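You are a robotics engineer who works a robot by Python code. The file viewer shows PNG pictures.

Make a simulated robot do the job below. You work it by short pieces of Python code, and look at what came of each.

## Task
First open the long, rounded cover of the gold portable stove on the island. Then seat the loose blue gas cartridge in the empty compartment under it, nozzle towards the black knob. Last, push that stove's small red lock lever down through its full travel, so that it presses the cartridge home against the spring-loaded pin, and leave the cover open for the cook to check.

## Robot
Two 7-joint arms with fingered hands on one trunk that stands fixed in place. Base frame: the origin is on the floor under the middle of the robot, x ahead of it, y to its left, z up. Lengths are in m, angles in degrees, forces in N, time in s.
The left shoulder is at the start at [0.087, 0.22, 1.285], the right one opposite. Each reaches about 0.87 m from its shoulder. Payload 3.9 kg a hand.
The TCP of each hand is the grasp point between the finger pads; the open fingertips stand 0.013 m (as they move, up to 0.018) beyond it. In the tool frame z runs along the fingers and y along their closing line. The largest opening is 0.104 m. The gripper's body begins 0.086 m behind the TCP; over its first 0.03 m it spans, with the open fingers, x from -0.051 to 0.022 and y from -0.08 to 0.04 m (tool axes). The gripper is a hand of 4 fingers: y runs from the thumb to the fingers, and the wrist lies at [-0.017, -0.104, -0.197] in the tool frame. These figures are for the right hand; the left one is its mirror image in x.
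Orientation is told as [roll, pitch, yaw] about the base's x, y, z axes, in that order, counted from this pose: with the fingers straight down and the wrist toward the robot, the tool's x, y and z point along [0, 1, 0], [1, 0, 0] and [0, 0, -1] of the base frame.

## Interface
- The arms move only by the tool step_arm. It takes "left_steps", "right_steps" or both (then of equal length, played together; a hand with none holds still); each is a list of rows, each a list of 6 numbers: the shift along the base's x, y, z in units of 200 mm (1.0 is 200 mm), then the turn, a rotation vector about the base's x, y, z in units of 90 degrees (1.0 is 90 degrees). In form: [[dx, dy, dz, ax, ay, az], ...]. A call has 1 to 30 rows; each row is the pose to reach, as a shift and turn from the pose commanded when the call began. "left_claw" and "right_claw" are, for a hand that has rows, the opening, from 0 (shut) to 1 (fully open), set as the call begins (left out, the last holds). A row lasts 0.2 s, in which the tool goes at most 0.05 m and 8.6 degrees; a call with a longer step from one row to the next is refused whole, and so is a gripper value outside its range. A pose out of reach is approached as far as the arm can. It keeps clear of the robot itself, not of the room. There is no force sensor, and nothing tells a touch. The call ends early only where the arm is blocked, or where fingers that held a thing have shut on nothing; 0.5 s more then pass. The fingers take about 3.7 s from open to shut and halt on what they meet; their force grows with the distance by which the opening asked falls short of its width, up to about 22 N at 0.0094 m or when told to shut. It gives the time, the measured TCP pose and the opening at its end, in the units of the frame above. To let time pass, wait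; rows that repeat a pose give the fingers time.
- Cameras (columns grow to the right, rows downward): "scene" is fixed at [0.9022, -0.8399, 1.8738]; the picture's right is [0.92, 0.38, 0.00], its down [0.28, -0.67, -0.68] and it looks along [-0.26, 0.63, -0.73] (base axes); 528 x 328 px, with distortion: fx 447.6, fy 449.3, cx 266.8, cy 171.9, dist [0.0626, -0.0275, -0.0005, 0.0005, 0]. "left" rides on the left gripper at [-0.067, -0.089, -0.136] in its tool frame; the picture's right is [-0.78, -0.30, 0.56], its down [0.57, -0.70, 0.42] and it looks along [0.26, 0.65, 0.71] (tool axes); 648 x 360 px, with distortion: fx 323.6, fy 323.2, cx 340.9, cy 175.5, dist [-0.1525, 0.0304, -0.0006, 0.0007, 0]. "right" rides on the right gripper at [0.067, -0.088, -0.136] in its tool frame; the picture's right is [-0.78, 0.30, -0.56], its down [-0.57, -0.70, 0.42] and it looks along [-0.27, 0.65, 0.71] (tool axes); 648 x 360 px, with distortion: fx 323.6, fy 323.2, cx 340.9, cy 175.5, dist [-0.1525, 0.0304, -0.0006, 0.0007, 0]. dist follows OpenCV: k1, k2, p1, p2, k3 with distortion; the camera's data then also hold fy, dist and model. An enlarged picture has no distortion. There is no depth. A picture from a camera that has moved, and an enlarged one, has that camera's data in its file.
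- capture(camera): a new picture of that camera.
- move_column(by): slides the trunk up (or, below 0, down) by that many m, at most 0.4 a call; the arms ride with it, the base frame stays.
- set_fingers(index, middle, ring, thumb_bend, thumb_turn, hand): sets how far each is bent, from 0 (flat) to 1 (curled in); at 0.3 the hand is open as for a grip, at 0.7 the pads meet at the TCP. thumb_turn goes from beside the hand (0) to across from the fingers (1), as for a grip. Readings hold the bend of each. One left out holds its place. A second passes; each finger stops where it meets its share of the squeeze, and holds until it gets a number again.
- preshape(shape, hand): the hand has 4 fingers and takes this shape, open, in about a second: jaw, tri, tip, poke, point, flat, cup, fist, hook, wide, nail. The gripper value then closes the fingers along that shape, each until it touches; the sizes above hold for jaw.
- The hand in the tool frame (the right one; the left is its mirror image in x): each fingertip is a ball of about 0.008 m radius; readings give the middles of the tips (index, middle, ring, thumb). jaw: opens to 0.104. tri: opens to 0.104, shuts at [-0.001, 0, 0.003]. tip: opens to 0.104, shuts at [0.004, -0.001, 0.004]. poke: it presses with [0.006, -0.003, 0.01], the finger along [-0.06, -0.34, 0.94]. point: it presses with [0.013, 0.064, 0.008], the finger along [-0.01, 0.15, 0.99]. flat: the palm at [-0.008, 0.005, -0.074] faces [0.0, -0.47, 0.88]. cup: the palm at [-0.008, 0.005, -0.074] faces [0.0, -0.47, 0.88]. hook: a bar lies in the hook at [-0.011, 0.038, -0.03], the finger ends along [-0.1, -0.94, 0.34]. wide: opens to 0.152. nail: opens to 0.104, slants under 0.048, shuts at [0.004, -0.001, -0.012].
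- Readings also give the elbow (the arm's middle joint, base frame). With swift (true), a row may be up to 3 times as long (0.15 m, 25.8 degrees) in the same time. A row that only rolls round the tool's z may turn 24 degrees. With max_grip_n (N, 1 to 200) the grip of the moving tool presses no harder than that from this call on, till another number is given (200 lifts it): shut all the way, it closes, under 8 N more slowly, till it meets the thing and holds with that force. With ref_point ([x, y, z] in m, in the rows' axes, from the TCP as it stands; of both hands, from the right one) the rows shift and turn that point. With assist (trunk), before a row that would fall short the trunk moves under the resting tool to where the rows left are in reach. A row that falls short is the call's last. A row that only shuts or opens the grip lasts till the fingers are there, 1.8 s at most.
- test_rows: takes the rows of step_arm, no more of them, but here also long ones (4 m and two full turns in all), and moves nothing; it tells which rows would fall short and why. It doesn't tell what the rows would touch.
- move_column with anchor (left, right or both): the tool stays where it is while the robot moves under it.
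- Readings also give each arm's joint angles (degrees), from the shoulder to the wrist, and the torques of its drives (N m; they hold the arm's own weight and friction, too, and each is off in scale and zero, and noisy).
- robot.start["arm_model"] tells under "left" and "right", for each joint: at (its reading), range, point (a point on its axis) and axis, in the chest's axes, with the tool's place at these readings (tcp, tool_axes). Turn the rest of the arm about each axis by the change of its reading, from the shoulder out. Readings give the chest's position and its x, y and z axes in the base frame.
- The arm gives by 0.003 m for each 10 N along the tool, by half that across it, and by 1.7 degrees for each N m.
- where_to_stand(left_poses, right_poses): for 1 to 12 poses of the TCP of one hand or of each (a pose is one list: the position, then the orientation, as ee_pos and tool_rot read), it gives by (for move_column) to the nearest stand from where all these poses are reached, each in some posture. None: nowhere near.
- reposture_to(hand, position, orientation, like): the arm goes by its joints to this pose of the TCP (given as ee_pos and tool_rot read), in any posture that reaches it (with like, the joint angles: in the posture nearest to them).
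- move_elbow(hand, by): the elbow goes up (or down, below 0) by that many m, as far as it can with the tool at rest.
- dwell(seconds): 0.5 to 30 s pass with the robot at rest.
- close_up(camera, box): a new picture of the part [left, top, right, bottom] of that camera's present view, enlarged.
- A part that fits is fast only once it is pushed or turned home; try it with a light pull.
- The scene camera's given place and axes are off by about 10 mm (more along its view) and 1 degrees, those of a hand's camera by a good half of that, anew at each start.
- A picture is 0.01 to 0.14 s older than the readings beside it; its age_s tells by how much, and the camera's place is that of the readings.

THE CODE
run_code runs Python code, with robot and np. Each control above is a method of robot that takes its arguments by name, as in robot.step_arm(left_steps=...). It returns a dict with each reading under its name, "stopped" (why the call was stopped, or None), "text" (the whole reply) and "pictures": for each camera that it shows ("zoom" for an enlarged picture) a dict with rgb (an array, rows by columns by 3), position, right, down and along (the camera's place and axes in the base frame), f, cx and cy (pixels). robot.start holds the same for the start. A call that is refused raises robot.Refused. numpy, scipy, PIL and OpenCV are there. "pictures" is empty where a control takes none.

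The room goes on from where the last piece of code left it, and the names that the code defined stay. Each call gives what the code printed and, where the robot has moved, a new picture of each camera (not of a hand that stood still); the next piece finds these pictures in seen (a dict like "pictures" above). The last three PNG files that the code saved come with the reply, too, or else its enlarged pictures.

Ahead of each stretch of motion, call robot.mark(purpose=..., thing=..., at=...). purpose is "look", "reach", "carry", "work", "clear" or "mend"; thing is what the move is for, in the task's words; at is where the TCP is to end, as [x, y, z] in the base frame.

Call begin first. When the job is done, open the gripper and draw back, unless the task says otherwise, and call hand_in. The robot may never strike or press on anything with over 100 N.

Request:
begin()

```text
The code runs in /workdir/runs/start0.
time_s: 0.0
left_ee_pos: [0.5878, 0.1471, 1.141]
left_tool_rot: [0.0, 0.0, 0.1]
left_width: 0.1037
left_shape: jaw
left_bend: [0.3, 0.3, 0.3, 0.3, 0.98]
left_fingertips: [[-0.012, 0.0593, 0.0031], [0.0103, 0.0602, 0.0044], [0.035, 0.0603, 0.0003], [0.0003, -0.0595, 0.0005]]
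left_joint angles: [54.7, 61.4, -44.8, 121.4, 50.9, -86.4, 64.1]
left_joint torques: [13.46, 5.78, 9.66, 0.37, -1.44, 0.36, 0.07]
left_elbow: [0.2799, 0.4323, 1.2316]
right_ee_pos: [0.478, -0.2872, 1.247]
right_tool_rot: [0.1, -0.1, 0.0]
right_width: 0.1039
right_shape: jaw
right_bend: [0.3, 0.3, 0.3, 0.3, 0.98]
right_fingertips: [[0.0121, 0.0582, 0.0028], [-0.01, 0.0599, 0.0038], [-0.035, 0.0585, -0.0009], [0.0005, -0.0598, -0.0004]]
right_joint angles: [11.2, 104.2, 13.3, 113.8, -85.0, 73.4, -149.1]
right_joint torques: [7.99, 9.1, 8.01, -3.32, 0.32, -0.58, 0.1]
right_elbow: [0.1037, -0.5008, 1.3615]
trunk travel left (down, up): [-0.73, 0.21]
chest position: [-0.0008, -0.0006, 1.2776]
chest axes: [[1.0, 0.0004, -0.0002], [-0.0004, 1.0, 0.0001], [0.0002, -0.0001, 1.0]]
at 0 s; pictures: scene, right, left
```

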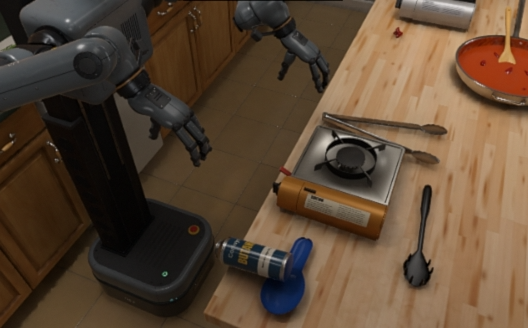

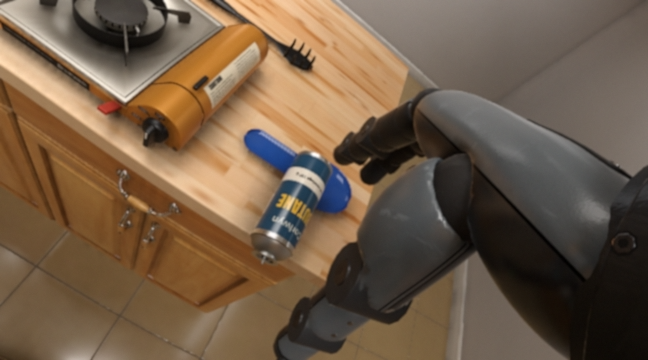

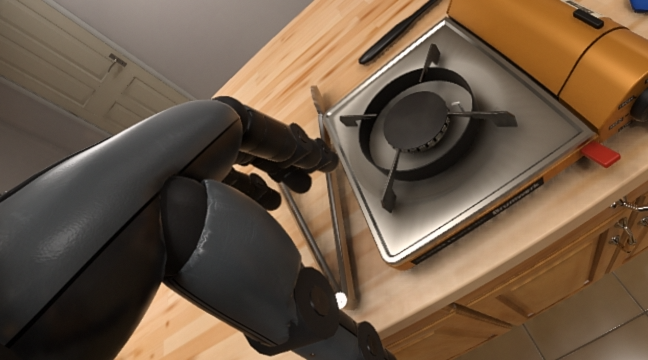

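```python
import json
print(robot.start.keys())
print(robot.start['arm_model'])
for k,p in robot.start['pictures'].items():
    print(k,{a:b for a,b in p.items() if a!='rgb'})
z1=robot.close_up(camera='scene',box=[250,100,430,250])
z2=robot.close_up(camera='scene',box=[200,220,330,325])
z3=robot.close_up(camera='right',box=[80,10,290,160])
```

```text
dict_keys(['stopped', 'text', 'time_s', 'left_ee_pos', 'left_tool_rot', 'left_width', 'left_shape', 'left_bend', 'left_fingertips', 'left_joint angles', 'left_joint torques', 'left_elbow', 'right_ee_pos', 'right_tool_rot', 'right_width', 'right_shape', 'right_bend', 'right_fingertips', 'right_joint angles', 'right_joint torques', 'right_elbow', 'trunk travel left (down, up)', 'chest position', 'chest axes', 'pictures', 'arm_model'])
{'left': {'at': [54.73, 61.37, -44.81, 121.4, 50.93, -86.4, 64.09], 'range': [[-66.0, 170.0], [-23.0, 147.0], [-147.0, 147.0], [2.0, 144.0], [-164.0, 164.0], [-115.0, 115.0], [-172.0, 172.0]], 'point': [[0.0698, 0.1536, 0.0001], [0.0866, 0.2206, 0.0084], [0.1373, 0.2889, -0.0081], [0.28, 0.4315, -0.0425], [0.3497, 0.3448, -0.0221], [0.4835, 0.1638, 0.0605], [0.5167, 0.1638, 0.0165]], 'axis': [[0.0001, -0.9554, -0.2955], [0.5774, -0.2412, 0.78], [-0.5855, -0.7882, 0.1897], [-0.0032, -0.2317, -0.9728], [-0.3869, 0.8973, -0.2124], [-0.7179, -0.4377, -0.5413], [-0.6019, -0.0005, 0.7986]], 'slides': [False, False, False, False, False, False, False], 'tcp': [0.588, 0.1471, -0.1361], 'tool_axes': [[-0.0009, 1.0, -0.0001], [1.0, 0.0009, 0.0001], [0.0001, -0.0001, -1.0]]}, 'right': {'at': [11.22, 104.19, 13.32, 113.82, -85.05, 73.4, -149.08], 'range': [[-66.0, 170.0], [-23.0, 147.0], [-147.0, 147.0], [2.0, 144.0], [-164.0, 164.0], [-115.0, 115.0], [-172.0, 172.0]], 'point': [[0.0698, -0.1535, 0.0001], [0.0738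, -0.2229, 0.0005], [0.0747, -0.3069, 0.0218], [0.1038, -0.4998, 0.0836], [0.2054, -0.4711, 0.1242], [0.372, -0.304, 0.1669], [0.4051, -0.304, 0.123]], 'axis': [[-0.0001, -0.9553, 0.2956], [-0.9809, -0.0575, -0.186], [0.0101, -0.9692, 0.2462], [-0.4151, 0.2199, 0.8828], [0.8281, 0.4931, 0.2666], [-0.4111, 0.8576, -0.3091], [0.6018, 0.0006, -0.7987]], 'slides': [False, False, False, False, False, False, False], 'tcp': [0.4764, -0.2871, -0.0296], 'tool_axes': [[-0.0008, 1.0, 0.0001], [1.0, 0.0008, 0.0], [0.0, 0.0001, -1.0]]}}
scene {'position': array([ 0.9022, -0.8399,  1.8738]), 'right': array([0.9233, 0.3841, 0.    ]), 'down': array([ 0.2801, -0.6734, -0.6842]), 'along': array([-0.2628,  0.6317, -0.7293]), 'f': 447.6, 'cx': 266.8, 'cy': 171.9, 'fy': 449.3, 'dist': array([ 0.0626, -0.0275, -0.0005,  0.0005,  0.    ]), 'model': 'radial', 'age_s': 0.075}
right {'position': array([ 0.3881, -0.2197,  1.3829]), 'right': array([ 0.2964, -0.7753,  0.5578]), 'down': array([-0.7016, -0.573 , -0.4236]), 'along': array([ 0.6481, -0.2658, -0.7137]), 'f': 323.6, 'cx': 340.9, 'cy': 175.5, 'fy': 323.2, 'dist': array([-0.1525,  0.0304, -0.0006,  0.0007,  0.    ]), 'model': 'radial', 'age_s': 0.107}
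left {'position': array([0.5012, 0.0795, 1.2755]), 'right': array([-0.2958, -0.7755, -0.5577]), 'down': array([-0.7013,  0.5727, -0.4244]), 'along': array([ 0.6486,  0.2657, -0.7133]), 'f': 323.6, 'cx': 340.9, 'cy': 175.5, 'fy': 323.2, 'dist': array([-0.1525,  0.0304, -0.0006,  0.0007,  0.    ]), 'model': 'radial', 'age_s': 0.079}
at 0 s; pictures: 002_zoom.png, 003_zoom.png, 004_zoom.png
```

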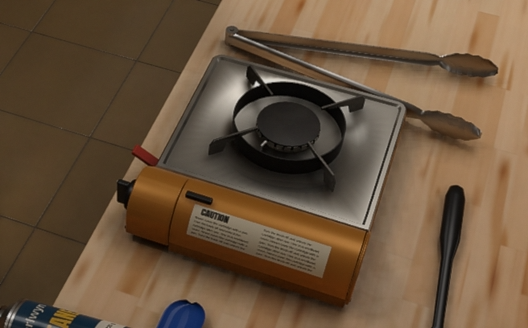

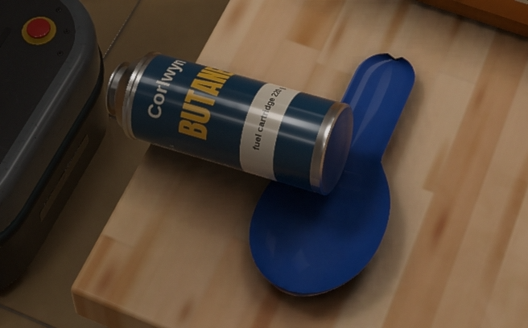

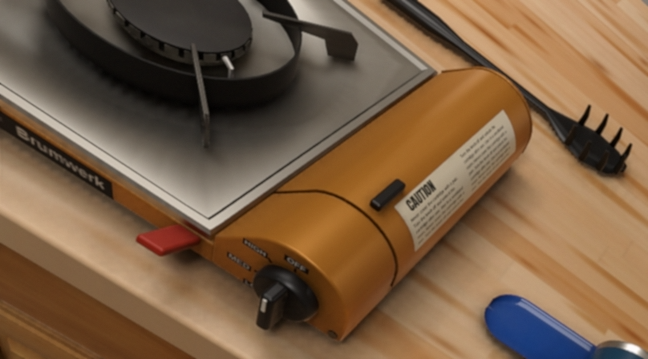

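```python
import cv2
from PIL import Image
from scipy.spatial.transform import Rotation as Rot
def ray(p,u,v):
    K=np.array([[p['f'],0,p['cx']],[0,p.get('fy',p['f']),p['cy']],[0,0,1]])
    d=p.get('dist',None)
    if d is not None:
        n=cv2.undistortPointsIter(np.array([[[u,v]]],float),K,np.array(d,float),None,None,(3,100,1e-9))[0,0]
    else: n=[(u-K[0,2])/K[0,0],(v-K[1,2])/K[1,1]]
    r=np.array(p['right'])*n[0]+np.array(p['down'])*n[1]+np.array(p['along'])
    return np.array(p['position'],float),r/np.linalg.norm(r)
def proj(p,X):
    X=np.atleast_2d(np.array(X,float))-p['position']
    c=np.c_[X@p['right'],X@p['down'],X@p['along']]
    K=np.array([[p['f'],0,p['cx']],[0,p.get('fy',p['f']),p['cy']],[0,0,1]])
    d=p.get('dist',None)
    return cv2.projectPoints(c,np.zeros(3),np.zeros(3),K,np.array(d if d is not None else np.zeros(5),float))[0][:,0]
def tri(*obs):
    A=np.zeros((3,3));b=np.zeros(3);rs=[]
    for p,u,v in obs:
        o,r=ray(p,u,v);M=np.eye(3)-np.outer(r,r);A+=M;b+=M@o;rs.append((o,M))
    X=np.linalg.solve(A,b)
    return X.round(4),[round(float(np.linalg.norm(M@(X-o))),4) for o,M in rs]
def onz(p,u,v,z):
    o,r=ray(p,u,v);return (o+r*(z-o[2])/r[2]).round(4)
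def zoom(cam,box,name=None,scale=2):
    p=robot.close_up(camera=cam,box=box)['pictures']['zoom']
    if name:
        im=Image.fromarray(p['rgb']);im.resize((im.width*scale,im.height*scale),Image.LANCZOS).save(name)
        p=dict(p);p['f']*=scale;p['cx']=(p['cx']+.5)*scale-.5;p['cy']=(p['cy']+.5)*scale-.5
        if 'fy' in p:p['fy']*=scale
        p['rgb']=np.array(Image.open(name))
    return p
print({a:b for a,b in z1['pictures']['zoom'].items() if a!='rgb'})
S0=robot.start['pictures']
rc=zoom('right',[190,115,400,275],'a.png')
lc=zoom('left',[420,0,648,180],'b.png')
sc=zoom('scene',[265,160,395,245],'c.png')
```

```text
{'position': array([ 0.9022, -0.8399,  1.8738]), 'right': array([0.9233, 0.3841, 0.    ]), 'down': array([ 0.2801, -0.6734, -0.6842]), 'along': array([-0.2628,  0.6317, -0.7293]), 'f': 985.4, 'cx': 104.2, 'cy': 157.3, 'age_s': 0.075}
at 0 s; pictures: a.png, b.png, c.png
```

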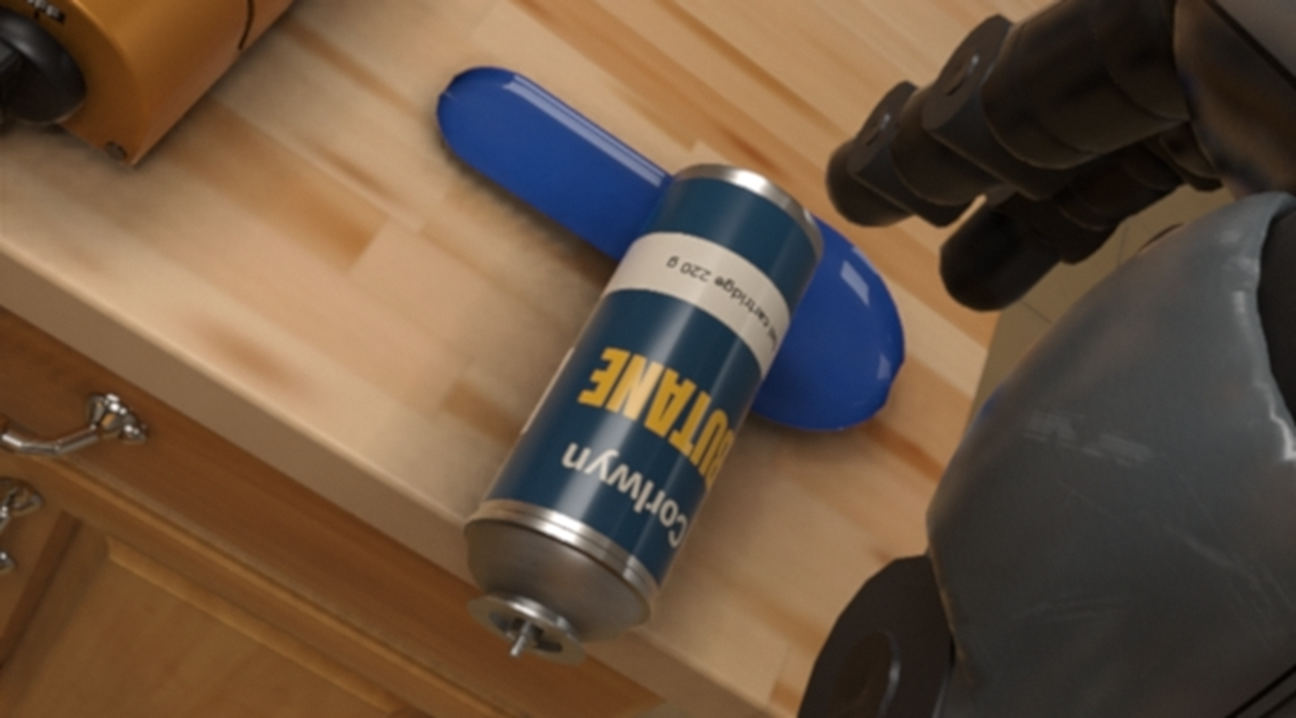

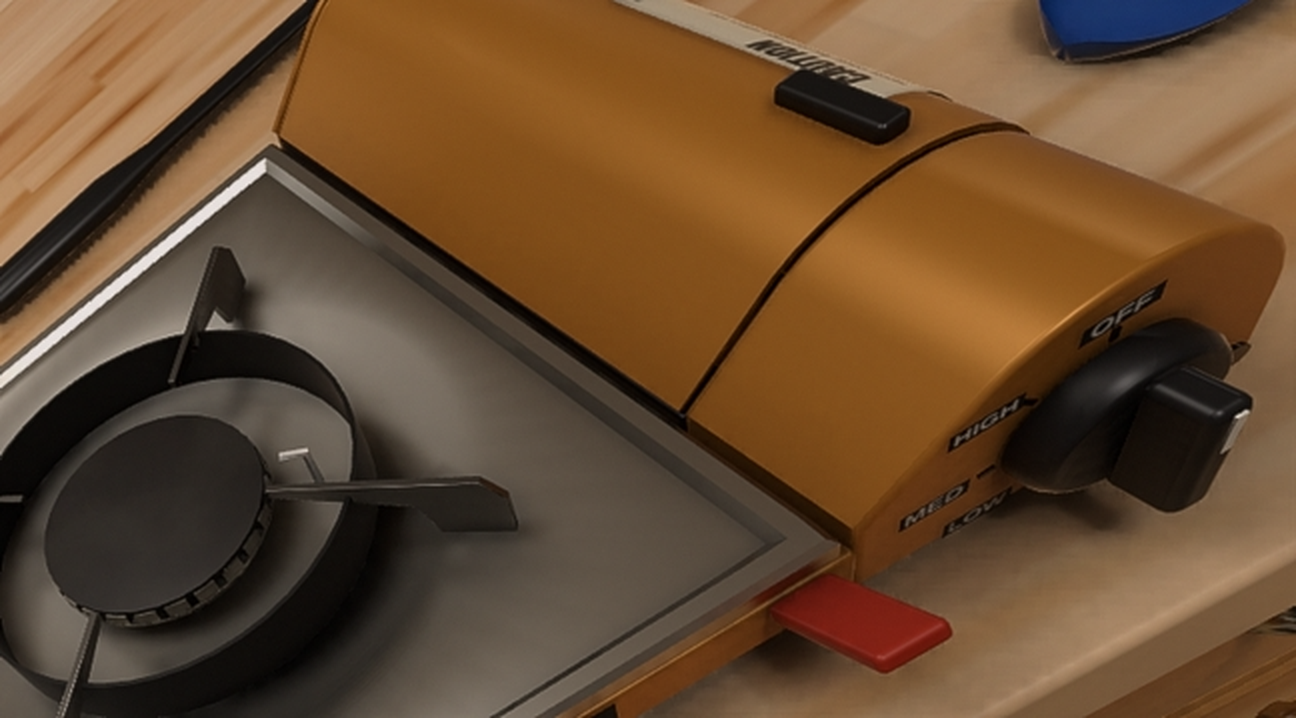

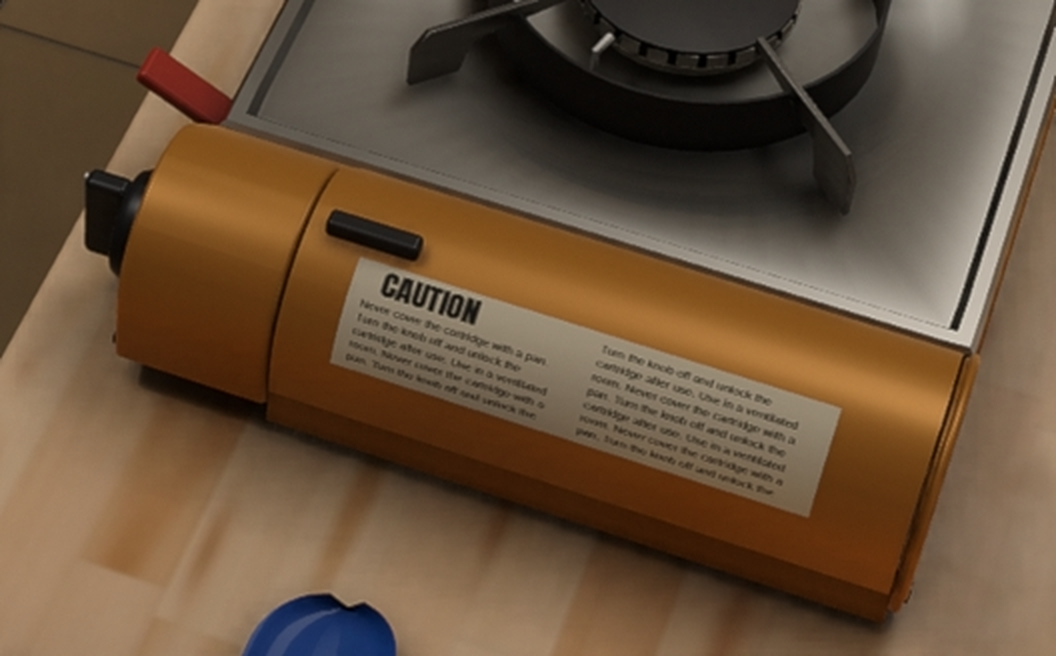

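```python
rs=zoom('right',[85,10,285,160],'a.png')
sk=zoom('scene',[205,225,325,320],'b.png')
rs2=zoom('right',[90,80,210,155],'c.png')
```

```text
at 0 s; pictures: a.png, b.png, c.png
```

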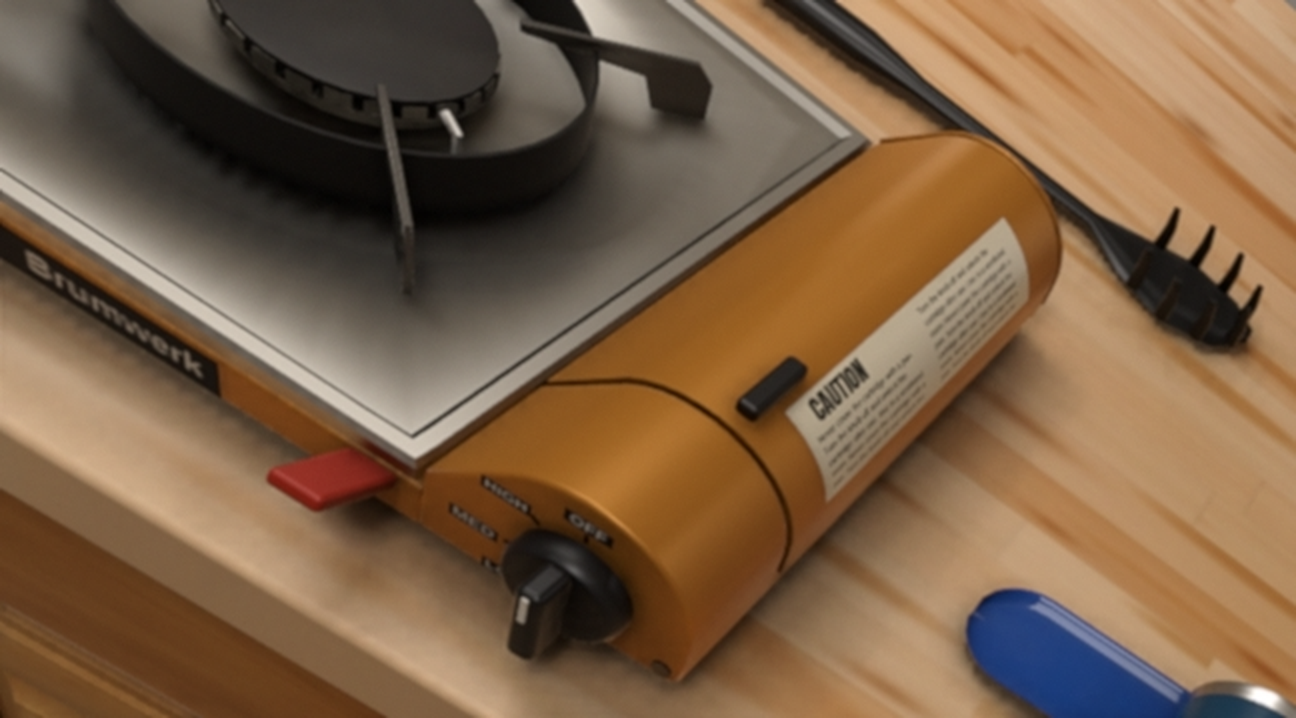

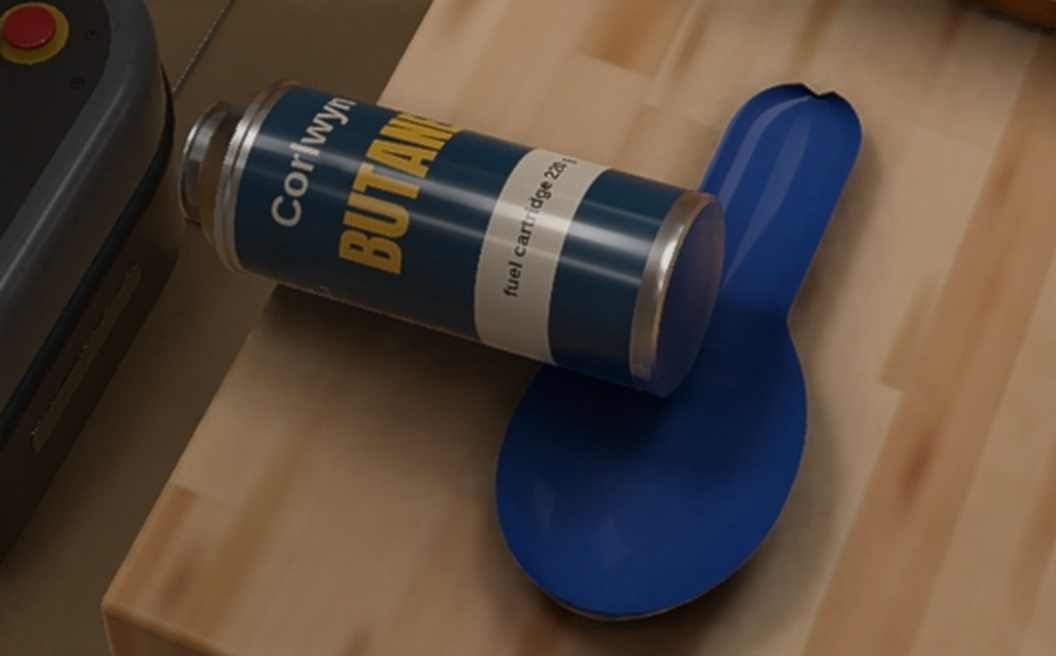

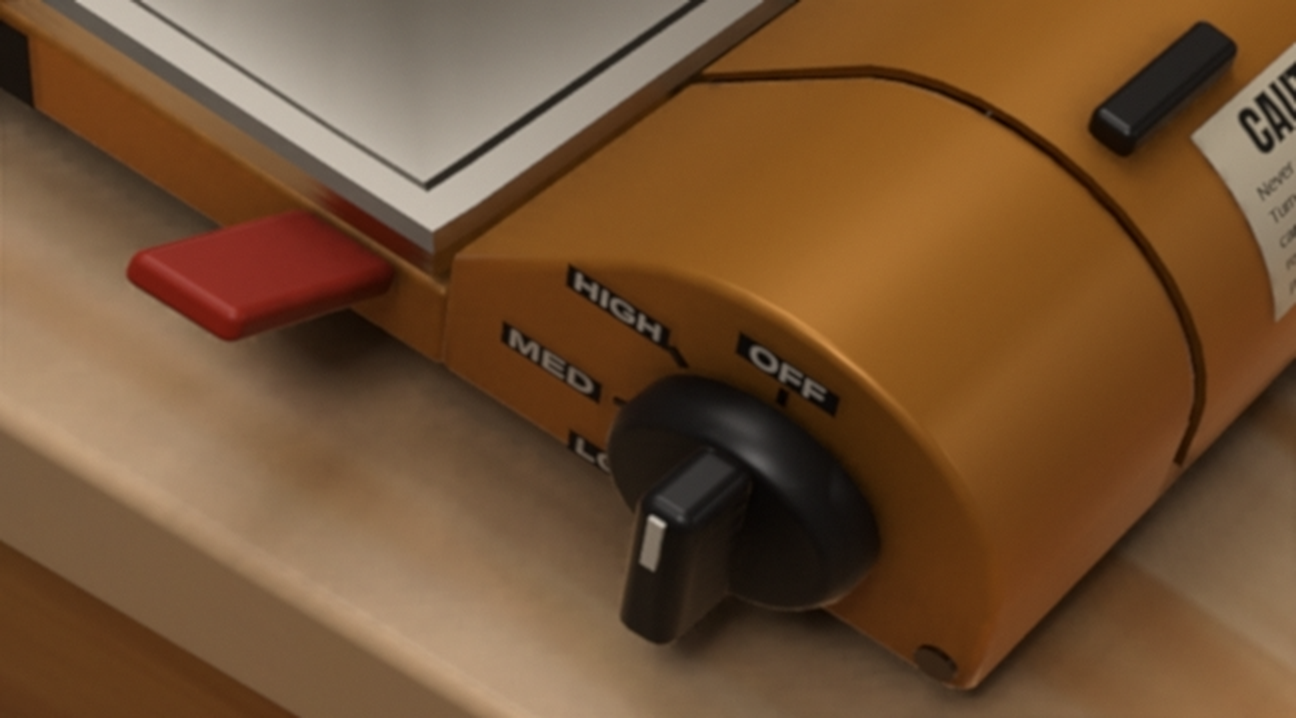

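```python
P={'tabF':[(lc,893,113),(rs,752,402),(sc,335,218)],
'tabB':[(lc,790,79),(rs,796,364),(sc,420,243)],
'levL':[(lc,888,660),(rs,270,474),(sc,160,50)],
'levR':[(lc,950,627),(rs,316,499),(sc,138,73)],
'trayFR':[(lc,835,545),(rs,416,458),(sc,225,120)],
'trayBR':[(lc,270,147),(rs,868,143),(sc,968,348)],
'knobm':[(lc,1243,413),(rs,524,598),(sc,88,175)],
'rest':[(lc,1055,55),(rs,970,625),(sk,820,92)],
'spark':[(lc,282,457),(rs,444,112),(sc,611,36)],
'labelTL':[(rs,786,412),(sc,361,257)],
'labelTR':[(rs,1004,219),(sc,841,408)],
'labelBL':[(rs,828,500),(sc,331,362)],
'labelBR':[(rs,1027,302),(sc,809,516)],
}
for k,o in P.items():
    print(k,tri(*o), [tri(o[i],o[j])[0] for i in range(len(o)) for j in range(i)] if len(o)>2 else '')
print('C of Corlwyn',tri((rc,672,535),(sk,288,210)))
print('n',tri((rc,574,457),(sk,343,103)))
print('g',tri((rc,672,264),(sk,568,160)))
print('flange',tri((rc,525,628),(sk,198,160)))
```

```text
tabF (array([ 0.6984, -0.1117,  1.0171]), [0.0061, 0.0064, 0.0055]) [array([ 0.6879, -0.1098,  1.0274]), array([ 0.7014, -0.1166,  1.0184]), array([ 0.7018, -0.1041,  1.0072])]
tabB (array([ 0.7268, -0.1108,  1.0154]), [0.0066, 0.0073, 0.0058]) [array([ 0.7149, -0.109 ,  1.026 ]), array([ 0.7304, -0.1159,  1.0177]), array([ 0.7304, -0.1025,  1.0046])]
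levL (array([ 0.6036, -0.0299,  0.9783]), [0.0064, 0.005, 0.0074]) [array([ 0.5959, -0.0313,  0.9883]), array([ 0.6059, -0.0328,  0.979 ]), array([ 0.6068, -0.0196,  0.9665])]
levR (array([ 0.6023, -0.0434,  0.98  ]), [0.0055, 0.0044, 0.0058]) [array([ 0.5956, -0.0439,  0.9895]), array([ 0.604 , -0.0462,  0.9798]), array([ 0.6052, -0.0352,  0.9704])]
trayFR (array([ 0.6363, -0.0466,  0.9721]), [0.0061, 0.0045, 0.0061]) [array([ 0.6282, -0.0471,  0.9824]), array([ 0.6381, -0.0495,  0.9721]), array([ 0.6398, -0.0384,  0.9629])]
trayBR (array([ 0.903 , -0.0458,  0.9685]), [0.0067, 0.0083, 0.0042]) [array([ 0.8847, -0.0462,  0.9811]), array([ 0.9061, -0.0504,  0.9726]), array([ 0.9069, -0.037 ,  0.9579])]
knobm (array([ 0.6067, -0.103 ,  0.9903]), [0.0062, 0.0052, 0.0065]) [array([ 0.5993, -0.1019,  1.0004]), array([ 0.6089, -0.1068,  0.9906]), array([ 0.6099, -0.0952,  0.9794])]
rest (array([ 0.7393, -0.2031,  0.9387]), [0.0063, 0.0073, 0.0061]) [array([ 0.7291, -0.2004,  0.9484]), array([ 0.7425, -0.2066,  0.9426]), array([ 0.7421, -0.1971,  0.9277])]
spark (array([0.7541, 0.035 , 0.9816]), [0.0053, 0.0064, 0.0046]) [array([0.7419, 0.0319, 0.9926]), array([0.7569, 0.0315, 0.9837]), array([0.7568, 0.0447, 0.9724])]
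labelTL (array([ 0.7135, -0.1111,  0.9998]), [0.0001, 0.0001]) 
labelTR (array([ 0.8748, -0.1105,  0.9975]), [0.0003, 0.0003]) 
labelBL (array([ 0.7136, -0.1356,  0.9731]), [0.0003, 0.0003]) 
labelBR (array([ 0.8748, -0.1345,  0.9695]), [0.0005, 0.0005]) 
C of Corlwyn (array([ 0.6053, -0.3442,  0.9833]), [0.0004, 0.0004])
n (array([ 0.6062, -0.3017,  0.9892]), [0.0007, 0.0007])
g (array([ 0.6872, -0.298 ,  0.9966]), [0.0008, 0.0008])
flange (array([ 0.561 , -0.3221,  0.9583]), [0.0028, 0.0028])
at 0 s; pictures: none, as the robot has not moved
```

```python
s_r=zoom('scene',[340,192,420,244],'a.png')
s_f=zoom('scene',[262,163,342,215],'b.png')
l_r=zoom('left',[410,0,518,60],'c.png')
```

```text
at 0 s; pictures: a.png, b.png, c.png
```

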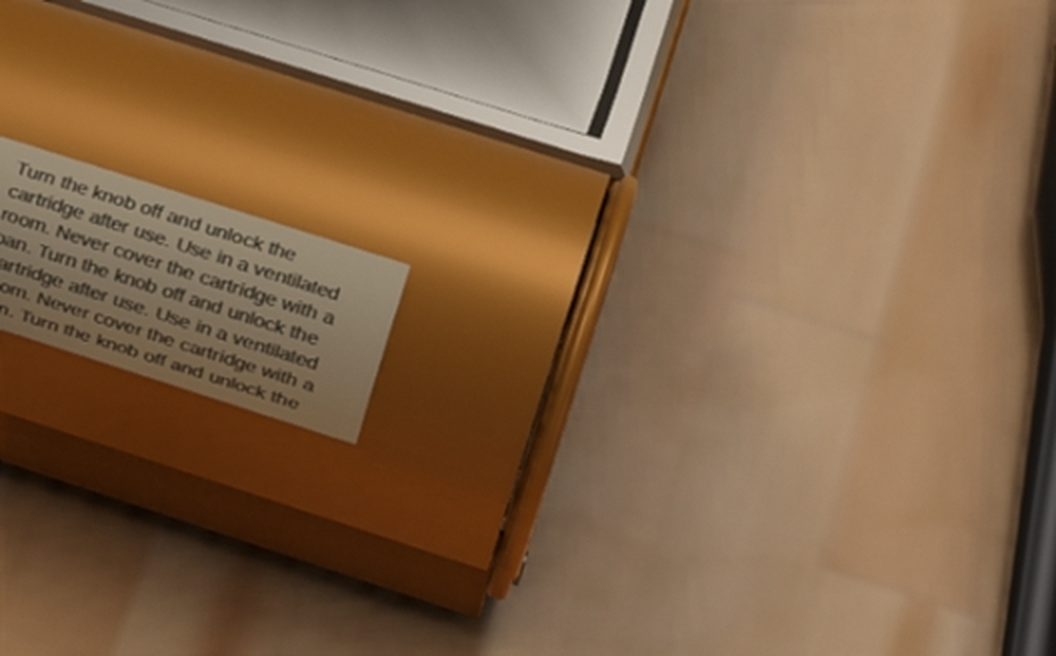

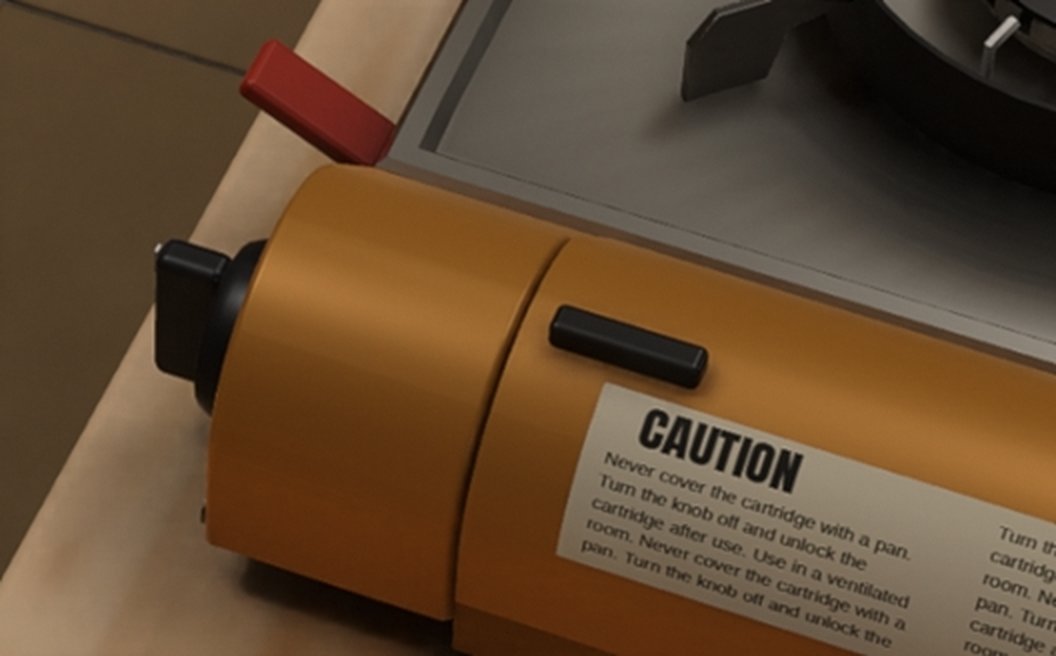

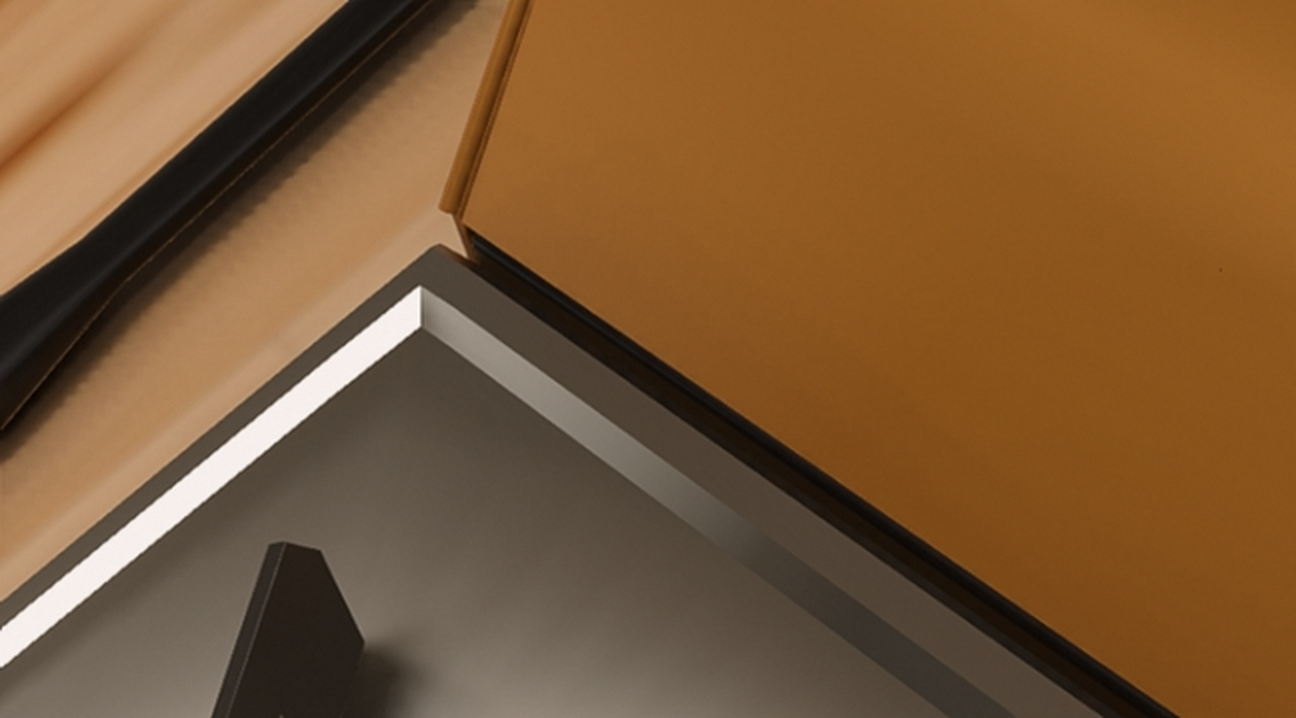

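```python
R0=np.array([[0,1,0],[1,0,0],[0,0,-1]],float).T
def Rtool(rpy): return Rot.from_euler('xyz',rpy,degrees=True).as_matrix()@R0
def rpy_of(R): return Rot.from_matrix(R@R0.T).as_euler('xyz',degrees=True)
def tips(st,h): return np.array(st[h+'_ee_pos'])+np.array(st[h+'_fingertips'])@Rtool(st[h+'_tool_rot']).T
st=robot.start
def overlay(p,pts,name,rad=None,col=(0,255,0),lines=None):
    im=np.ascontiguousarray(p['rgb']).copy()
    for i,X in enumerate(pts):
        u,v=proj(p,X)[0]
        r=3 if rad is None else rad*p['f']/((np.array(X)-p['position'])@p['along'])
        if abs(u)<5000 and abs(v)<5000: cv2.circle(im,(int(round(u)),int(round(v))),int(round(abs(r))),col,1,cv2.LINE_AA)
    for L in (lines or []):
        q=proj(p,L);cv2.polylines(im,[np.round(q).astype(np.int32)],False,(0,255,255),1,cv2.LINE_AA)
    Image.fromarray(im).save(name)
s_rh=zoom('scene',[130,112,222,172],'a.png')
s_lh=zoom('scene',[262,48,346,102],'b.png')
overlay(s_rh,tips(st,'right'),'a.png',0.008)
overlay(s_lh,tips(st,'left'),'b.png',0.008)
overlay(rc,tips(st,'right'),'c.png',0.008)
print(proj(s_rh,tips(st,'right')),proj(s_lh,tips(st,'left')),proj(rc,tips(st,'right')))
```

```text
[[870.56954166 374.12992009]
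 [822.67896649 458.00568766]
 [746.53692805 528.09624541]
 [286.74918259 236.60940555]] [[699.76286378 496.70129212]
 [733.92421814 447.01394385]
 [769.29437526 372.1414383 ]
 [221.82739301 337.51455565]] [[ 922.33984069  180.97871832]
 [1028.74050302  259.96190138]
 [1162.71764471  344.12942479]
 [ 706.8337206  1041.03162012]]
at 0 s; pictures: a.png, b.png, c.png
```

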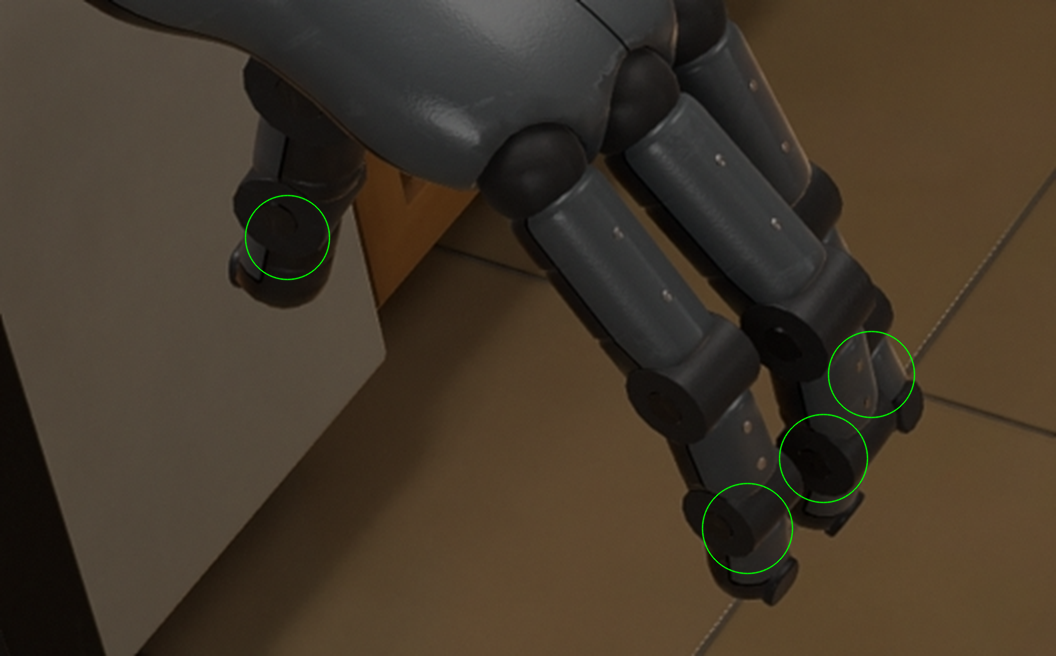

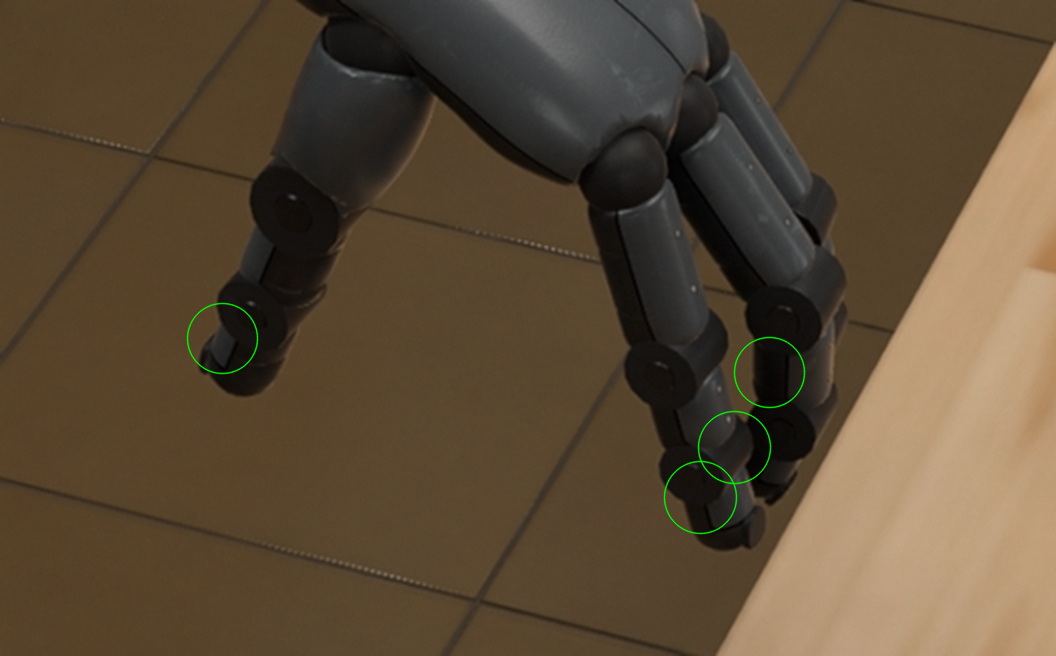

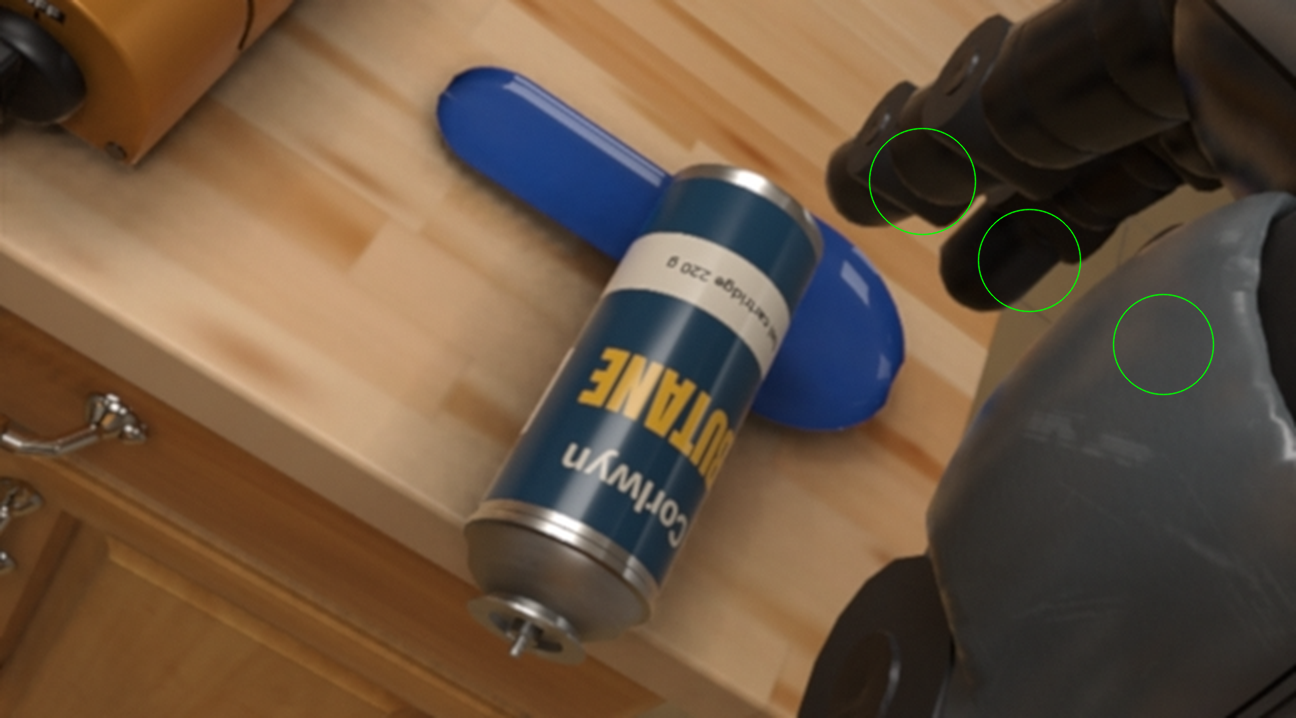

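```python
r_f=zoom('right',[200,110,480,360],'a.png');overlay(r_f,tips(st,'right'),'a.png',0.008)
l_f=zoom('left',[200,110,480,360],'b.png');overlay(l_f,tips(st,'left'),'b.png',0.008)
s_t=zoom('scene',[285,105,455,210],'c.png')
print(proj(r_f,tips(st,'right')),proj(l_f,tips(st,'left')))
```

```text
[[691.17236318 125.9040975 ]
 [757.45751568 175.10879434]
 [840.92217722 227.54321536]
 [556.91703316 661.6971697 ]] [[611.93733001 131.3133565 ]
 [545.8464447  184.04486805]
 [463.0244195  232.75380354]
 [747.98479388 685.443713  ]]
at 0 s; pictures: a.png, b.png, c.png
```

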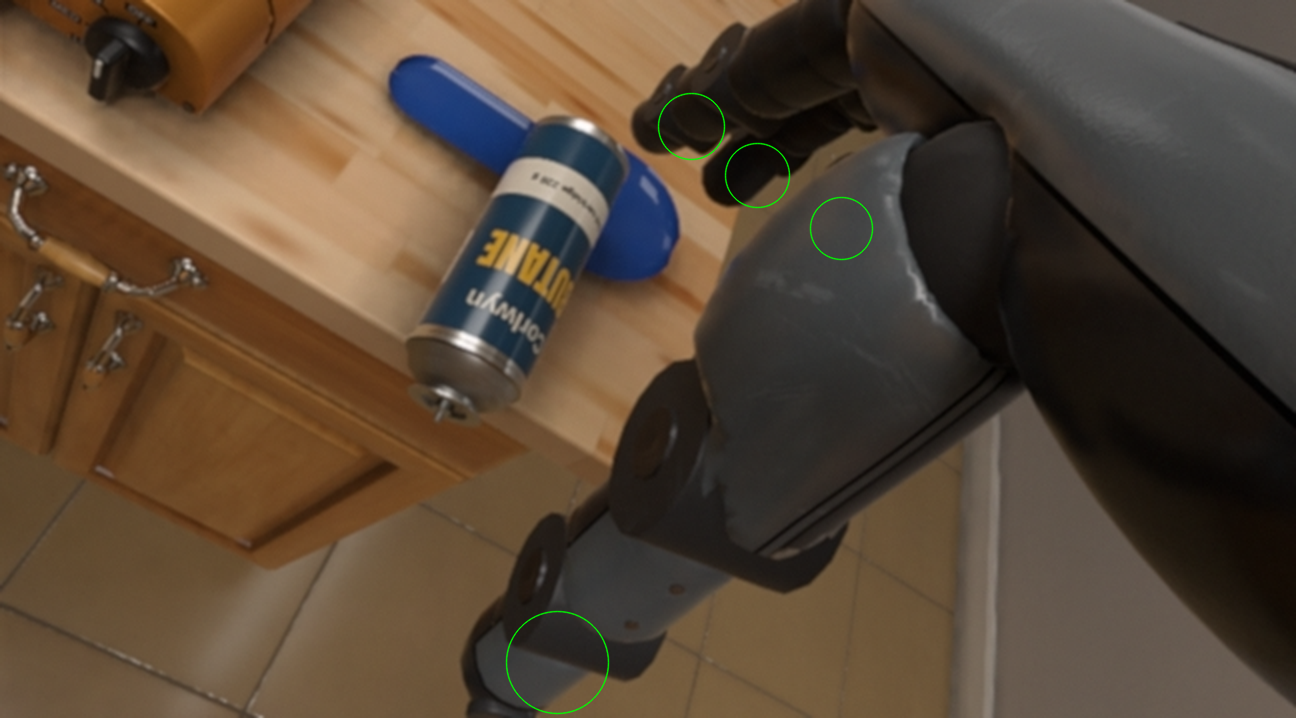

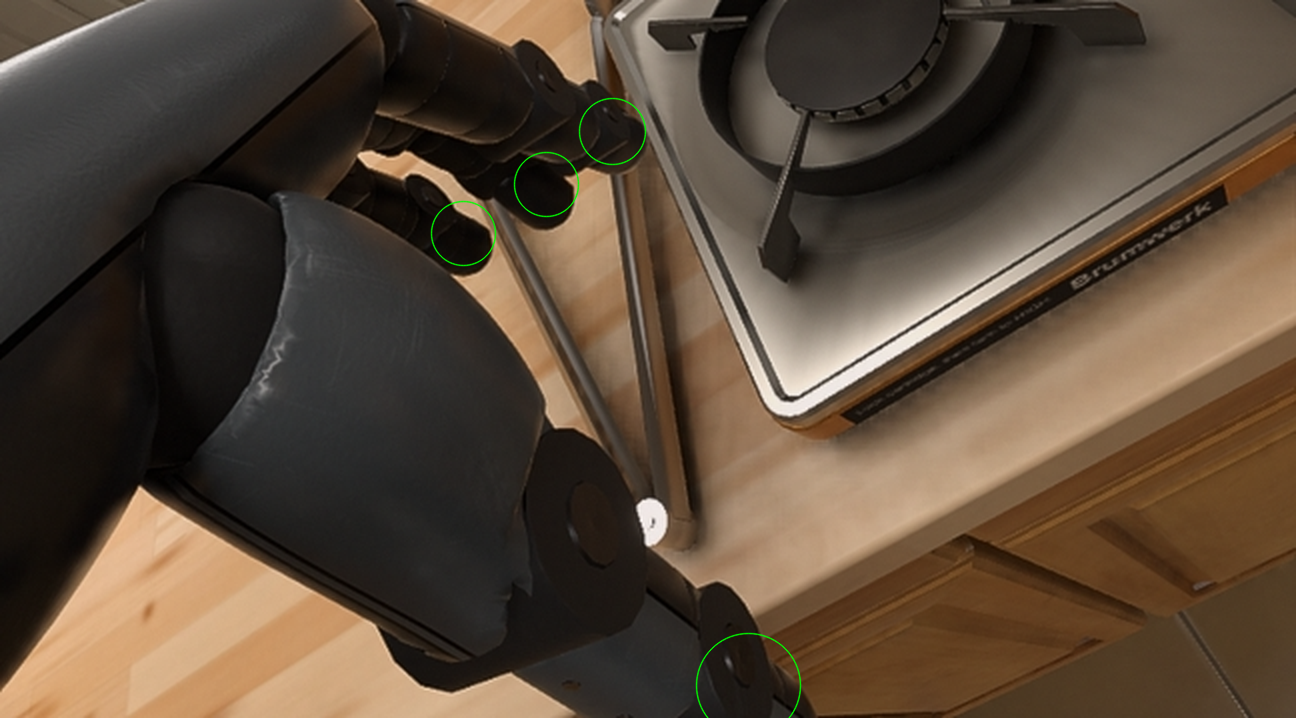

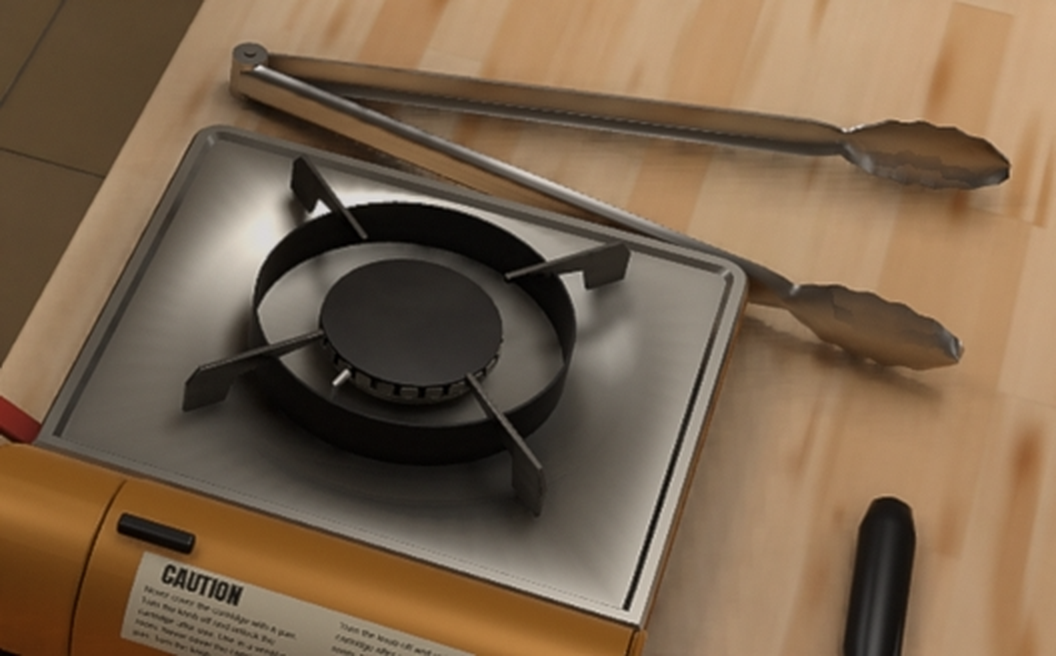

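```python
l_t=zoom('left',[300,10,648,280],'a.png')
l_h=zoom('left',[520,170,648,270],'b.png')
r_h=zoom('right',[80,150,240,260],'c.png')
```

```text
at 0 s; pictures: a.png, b.png, c.png
```

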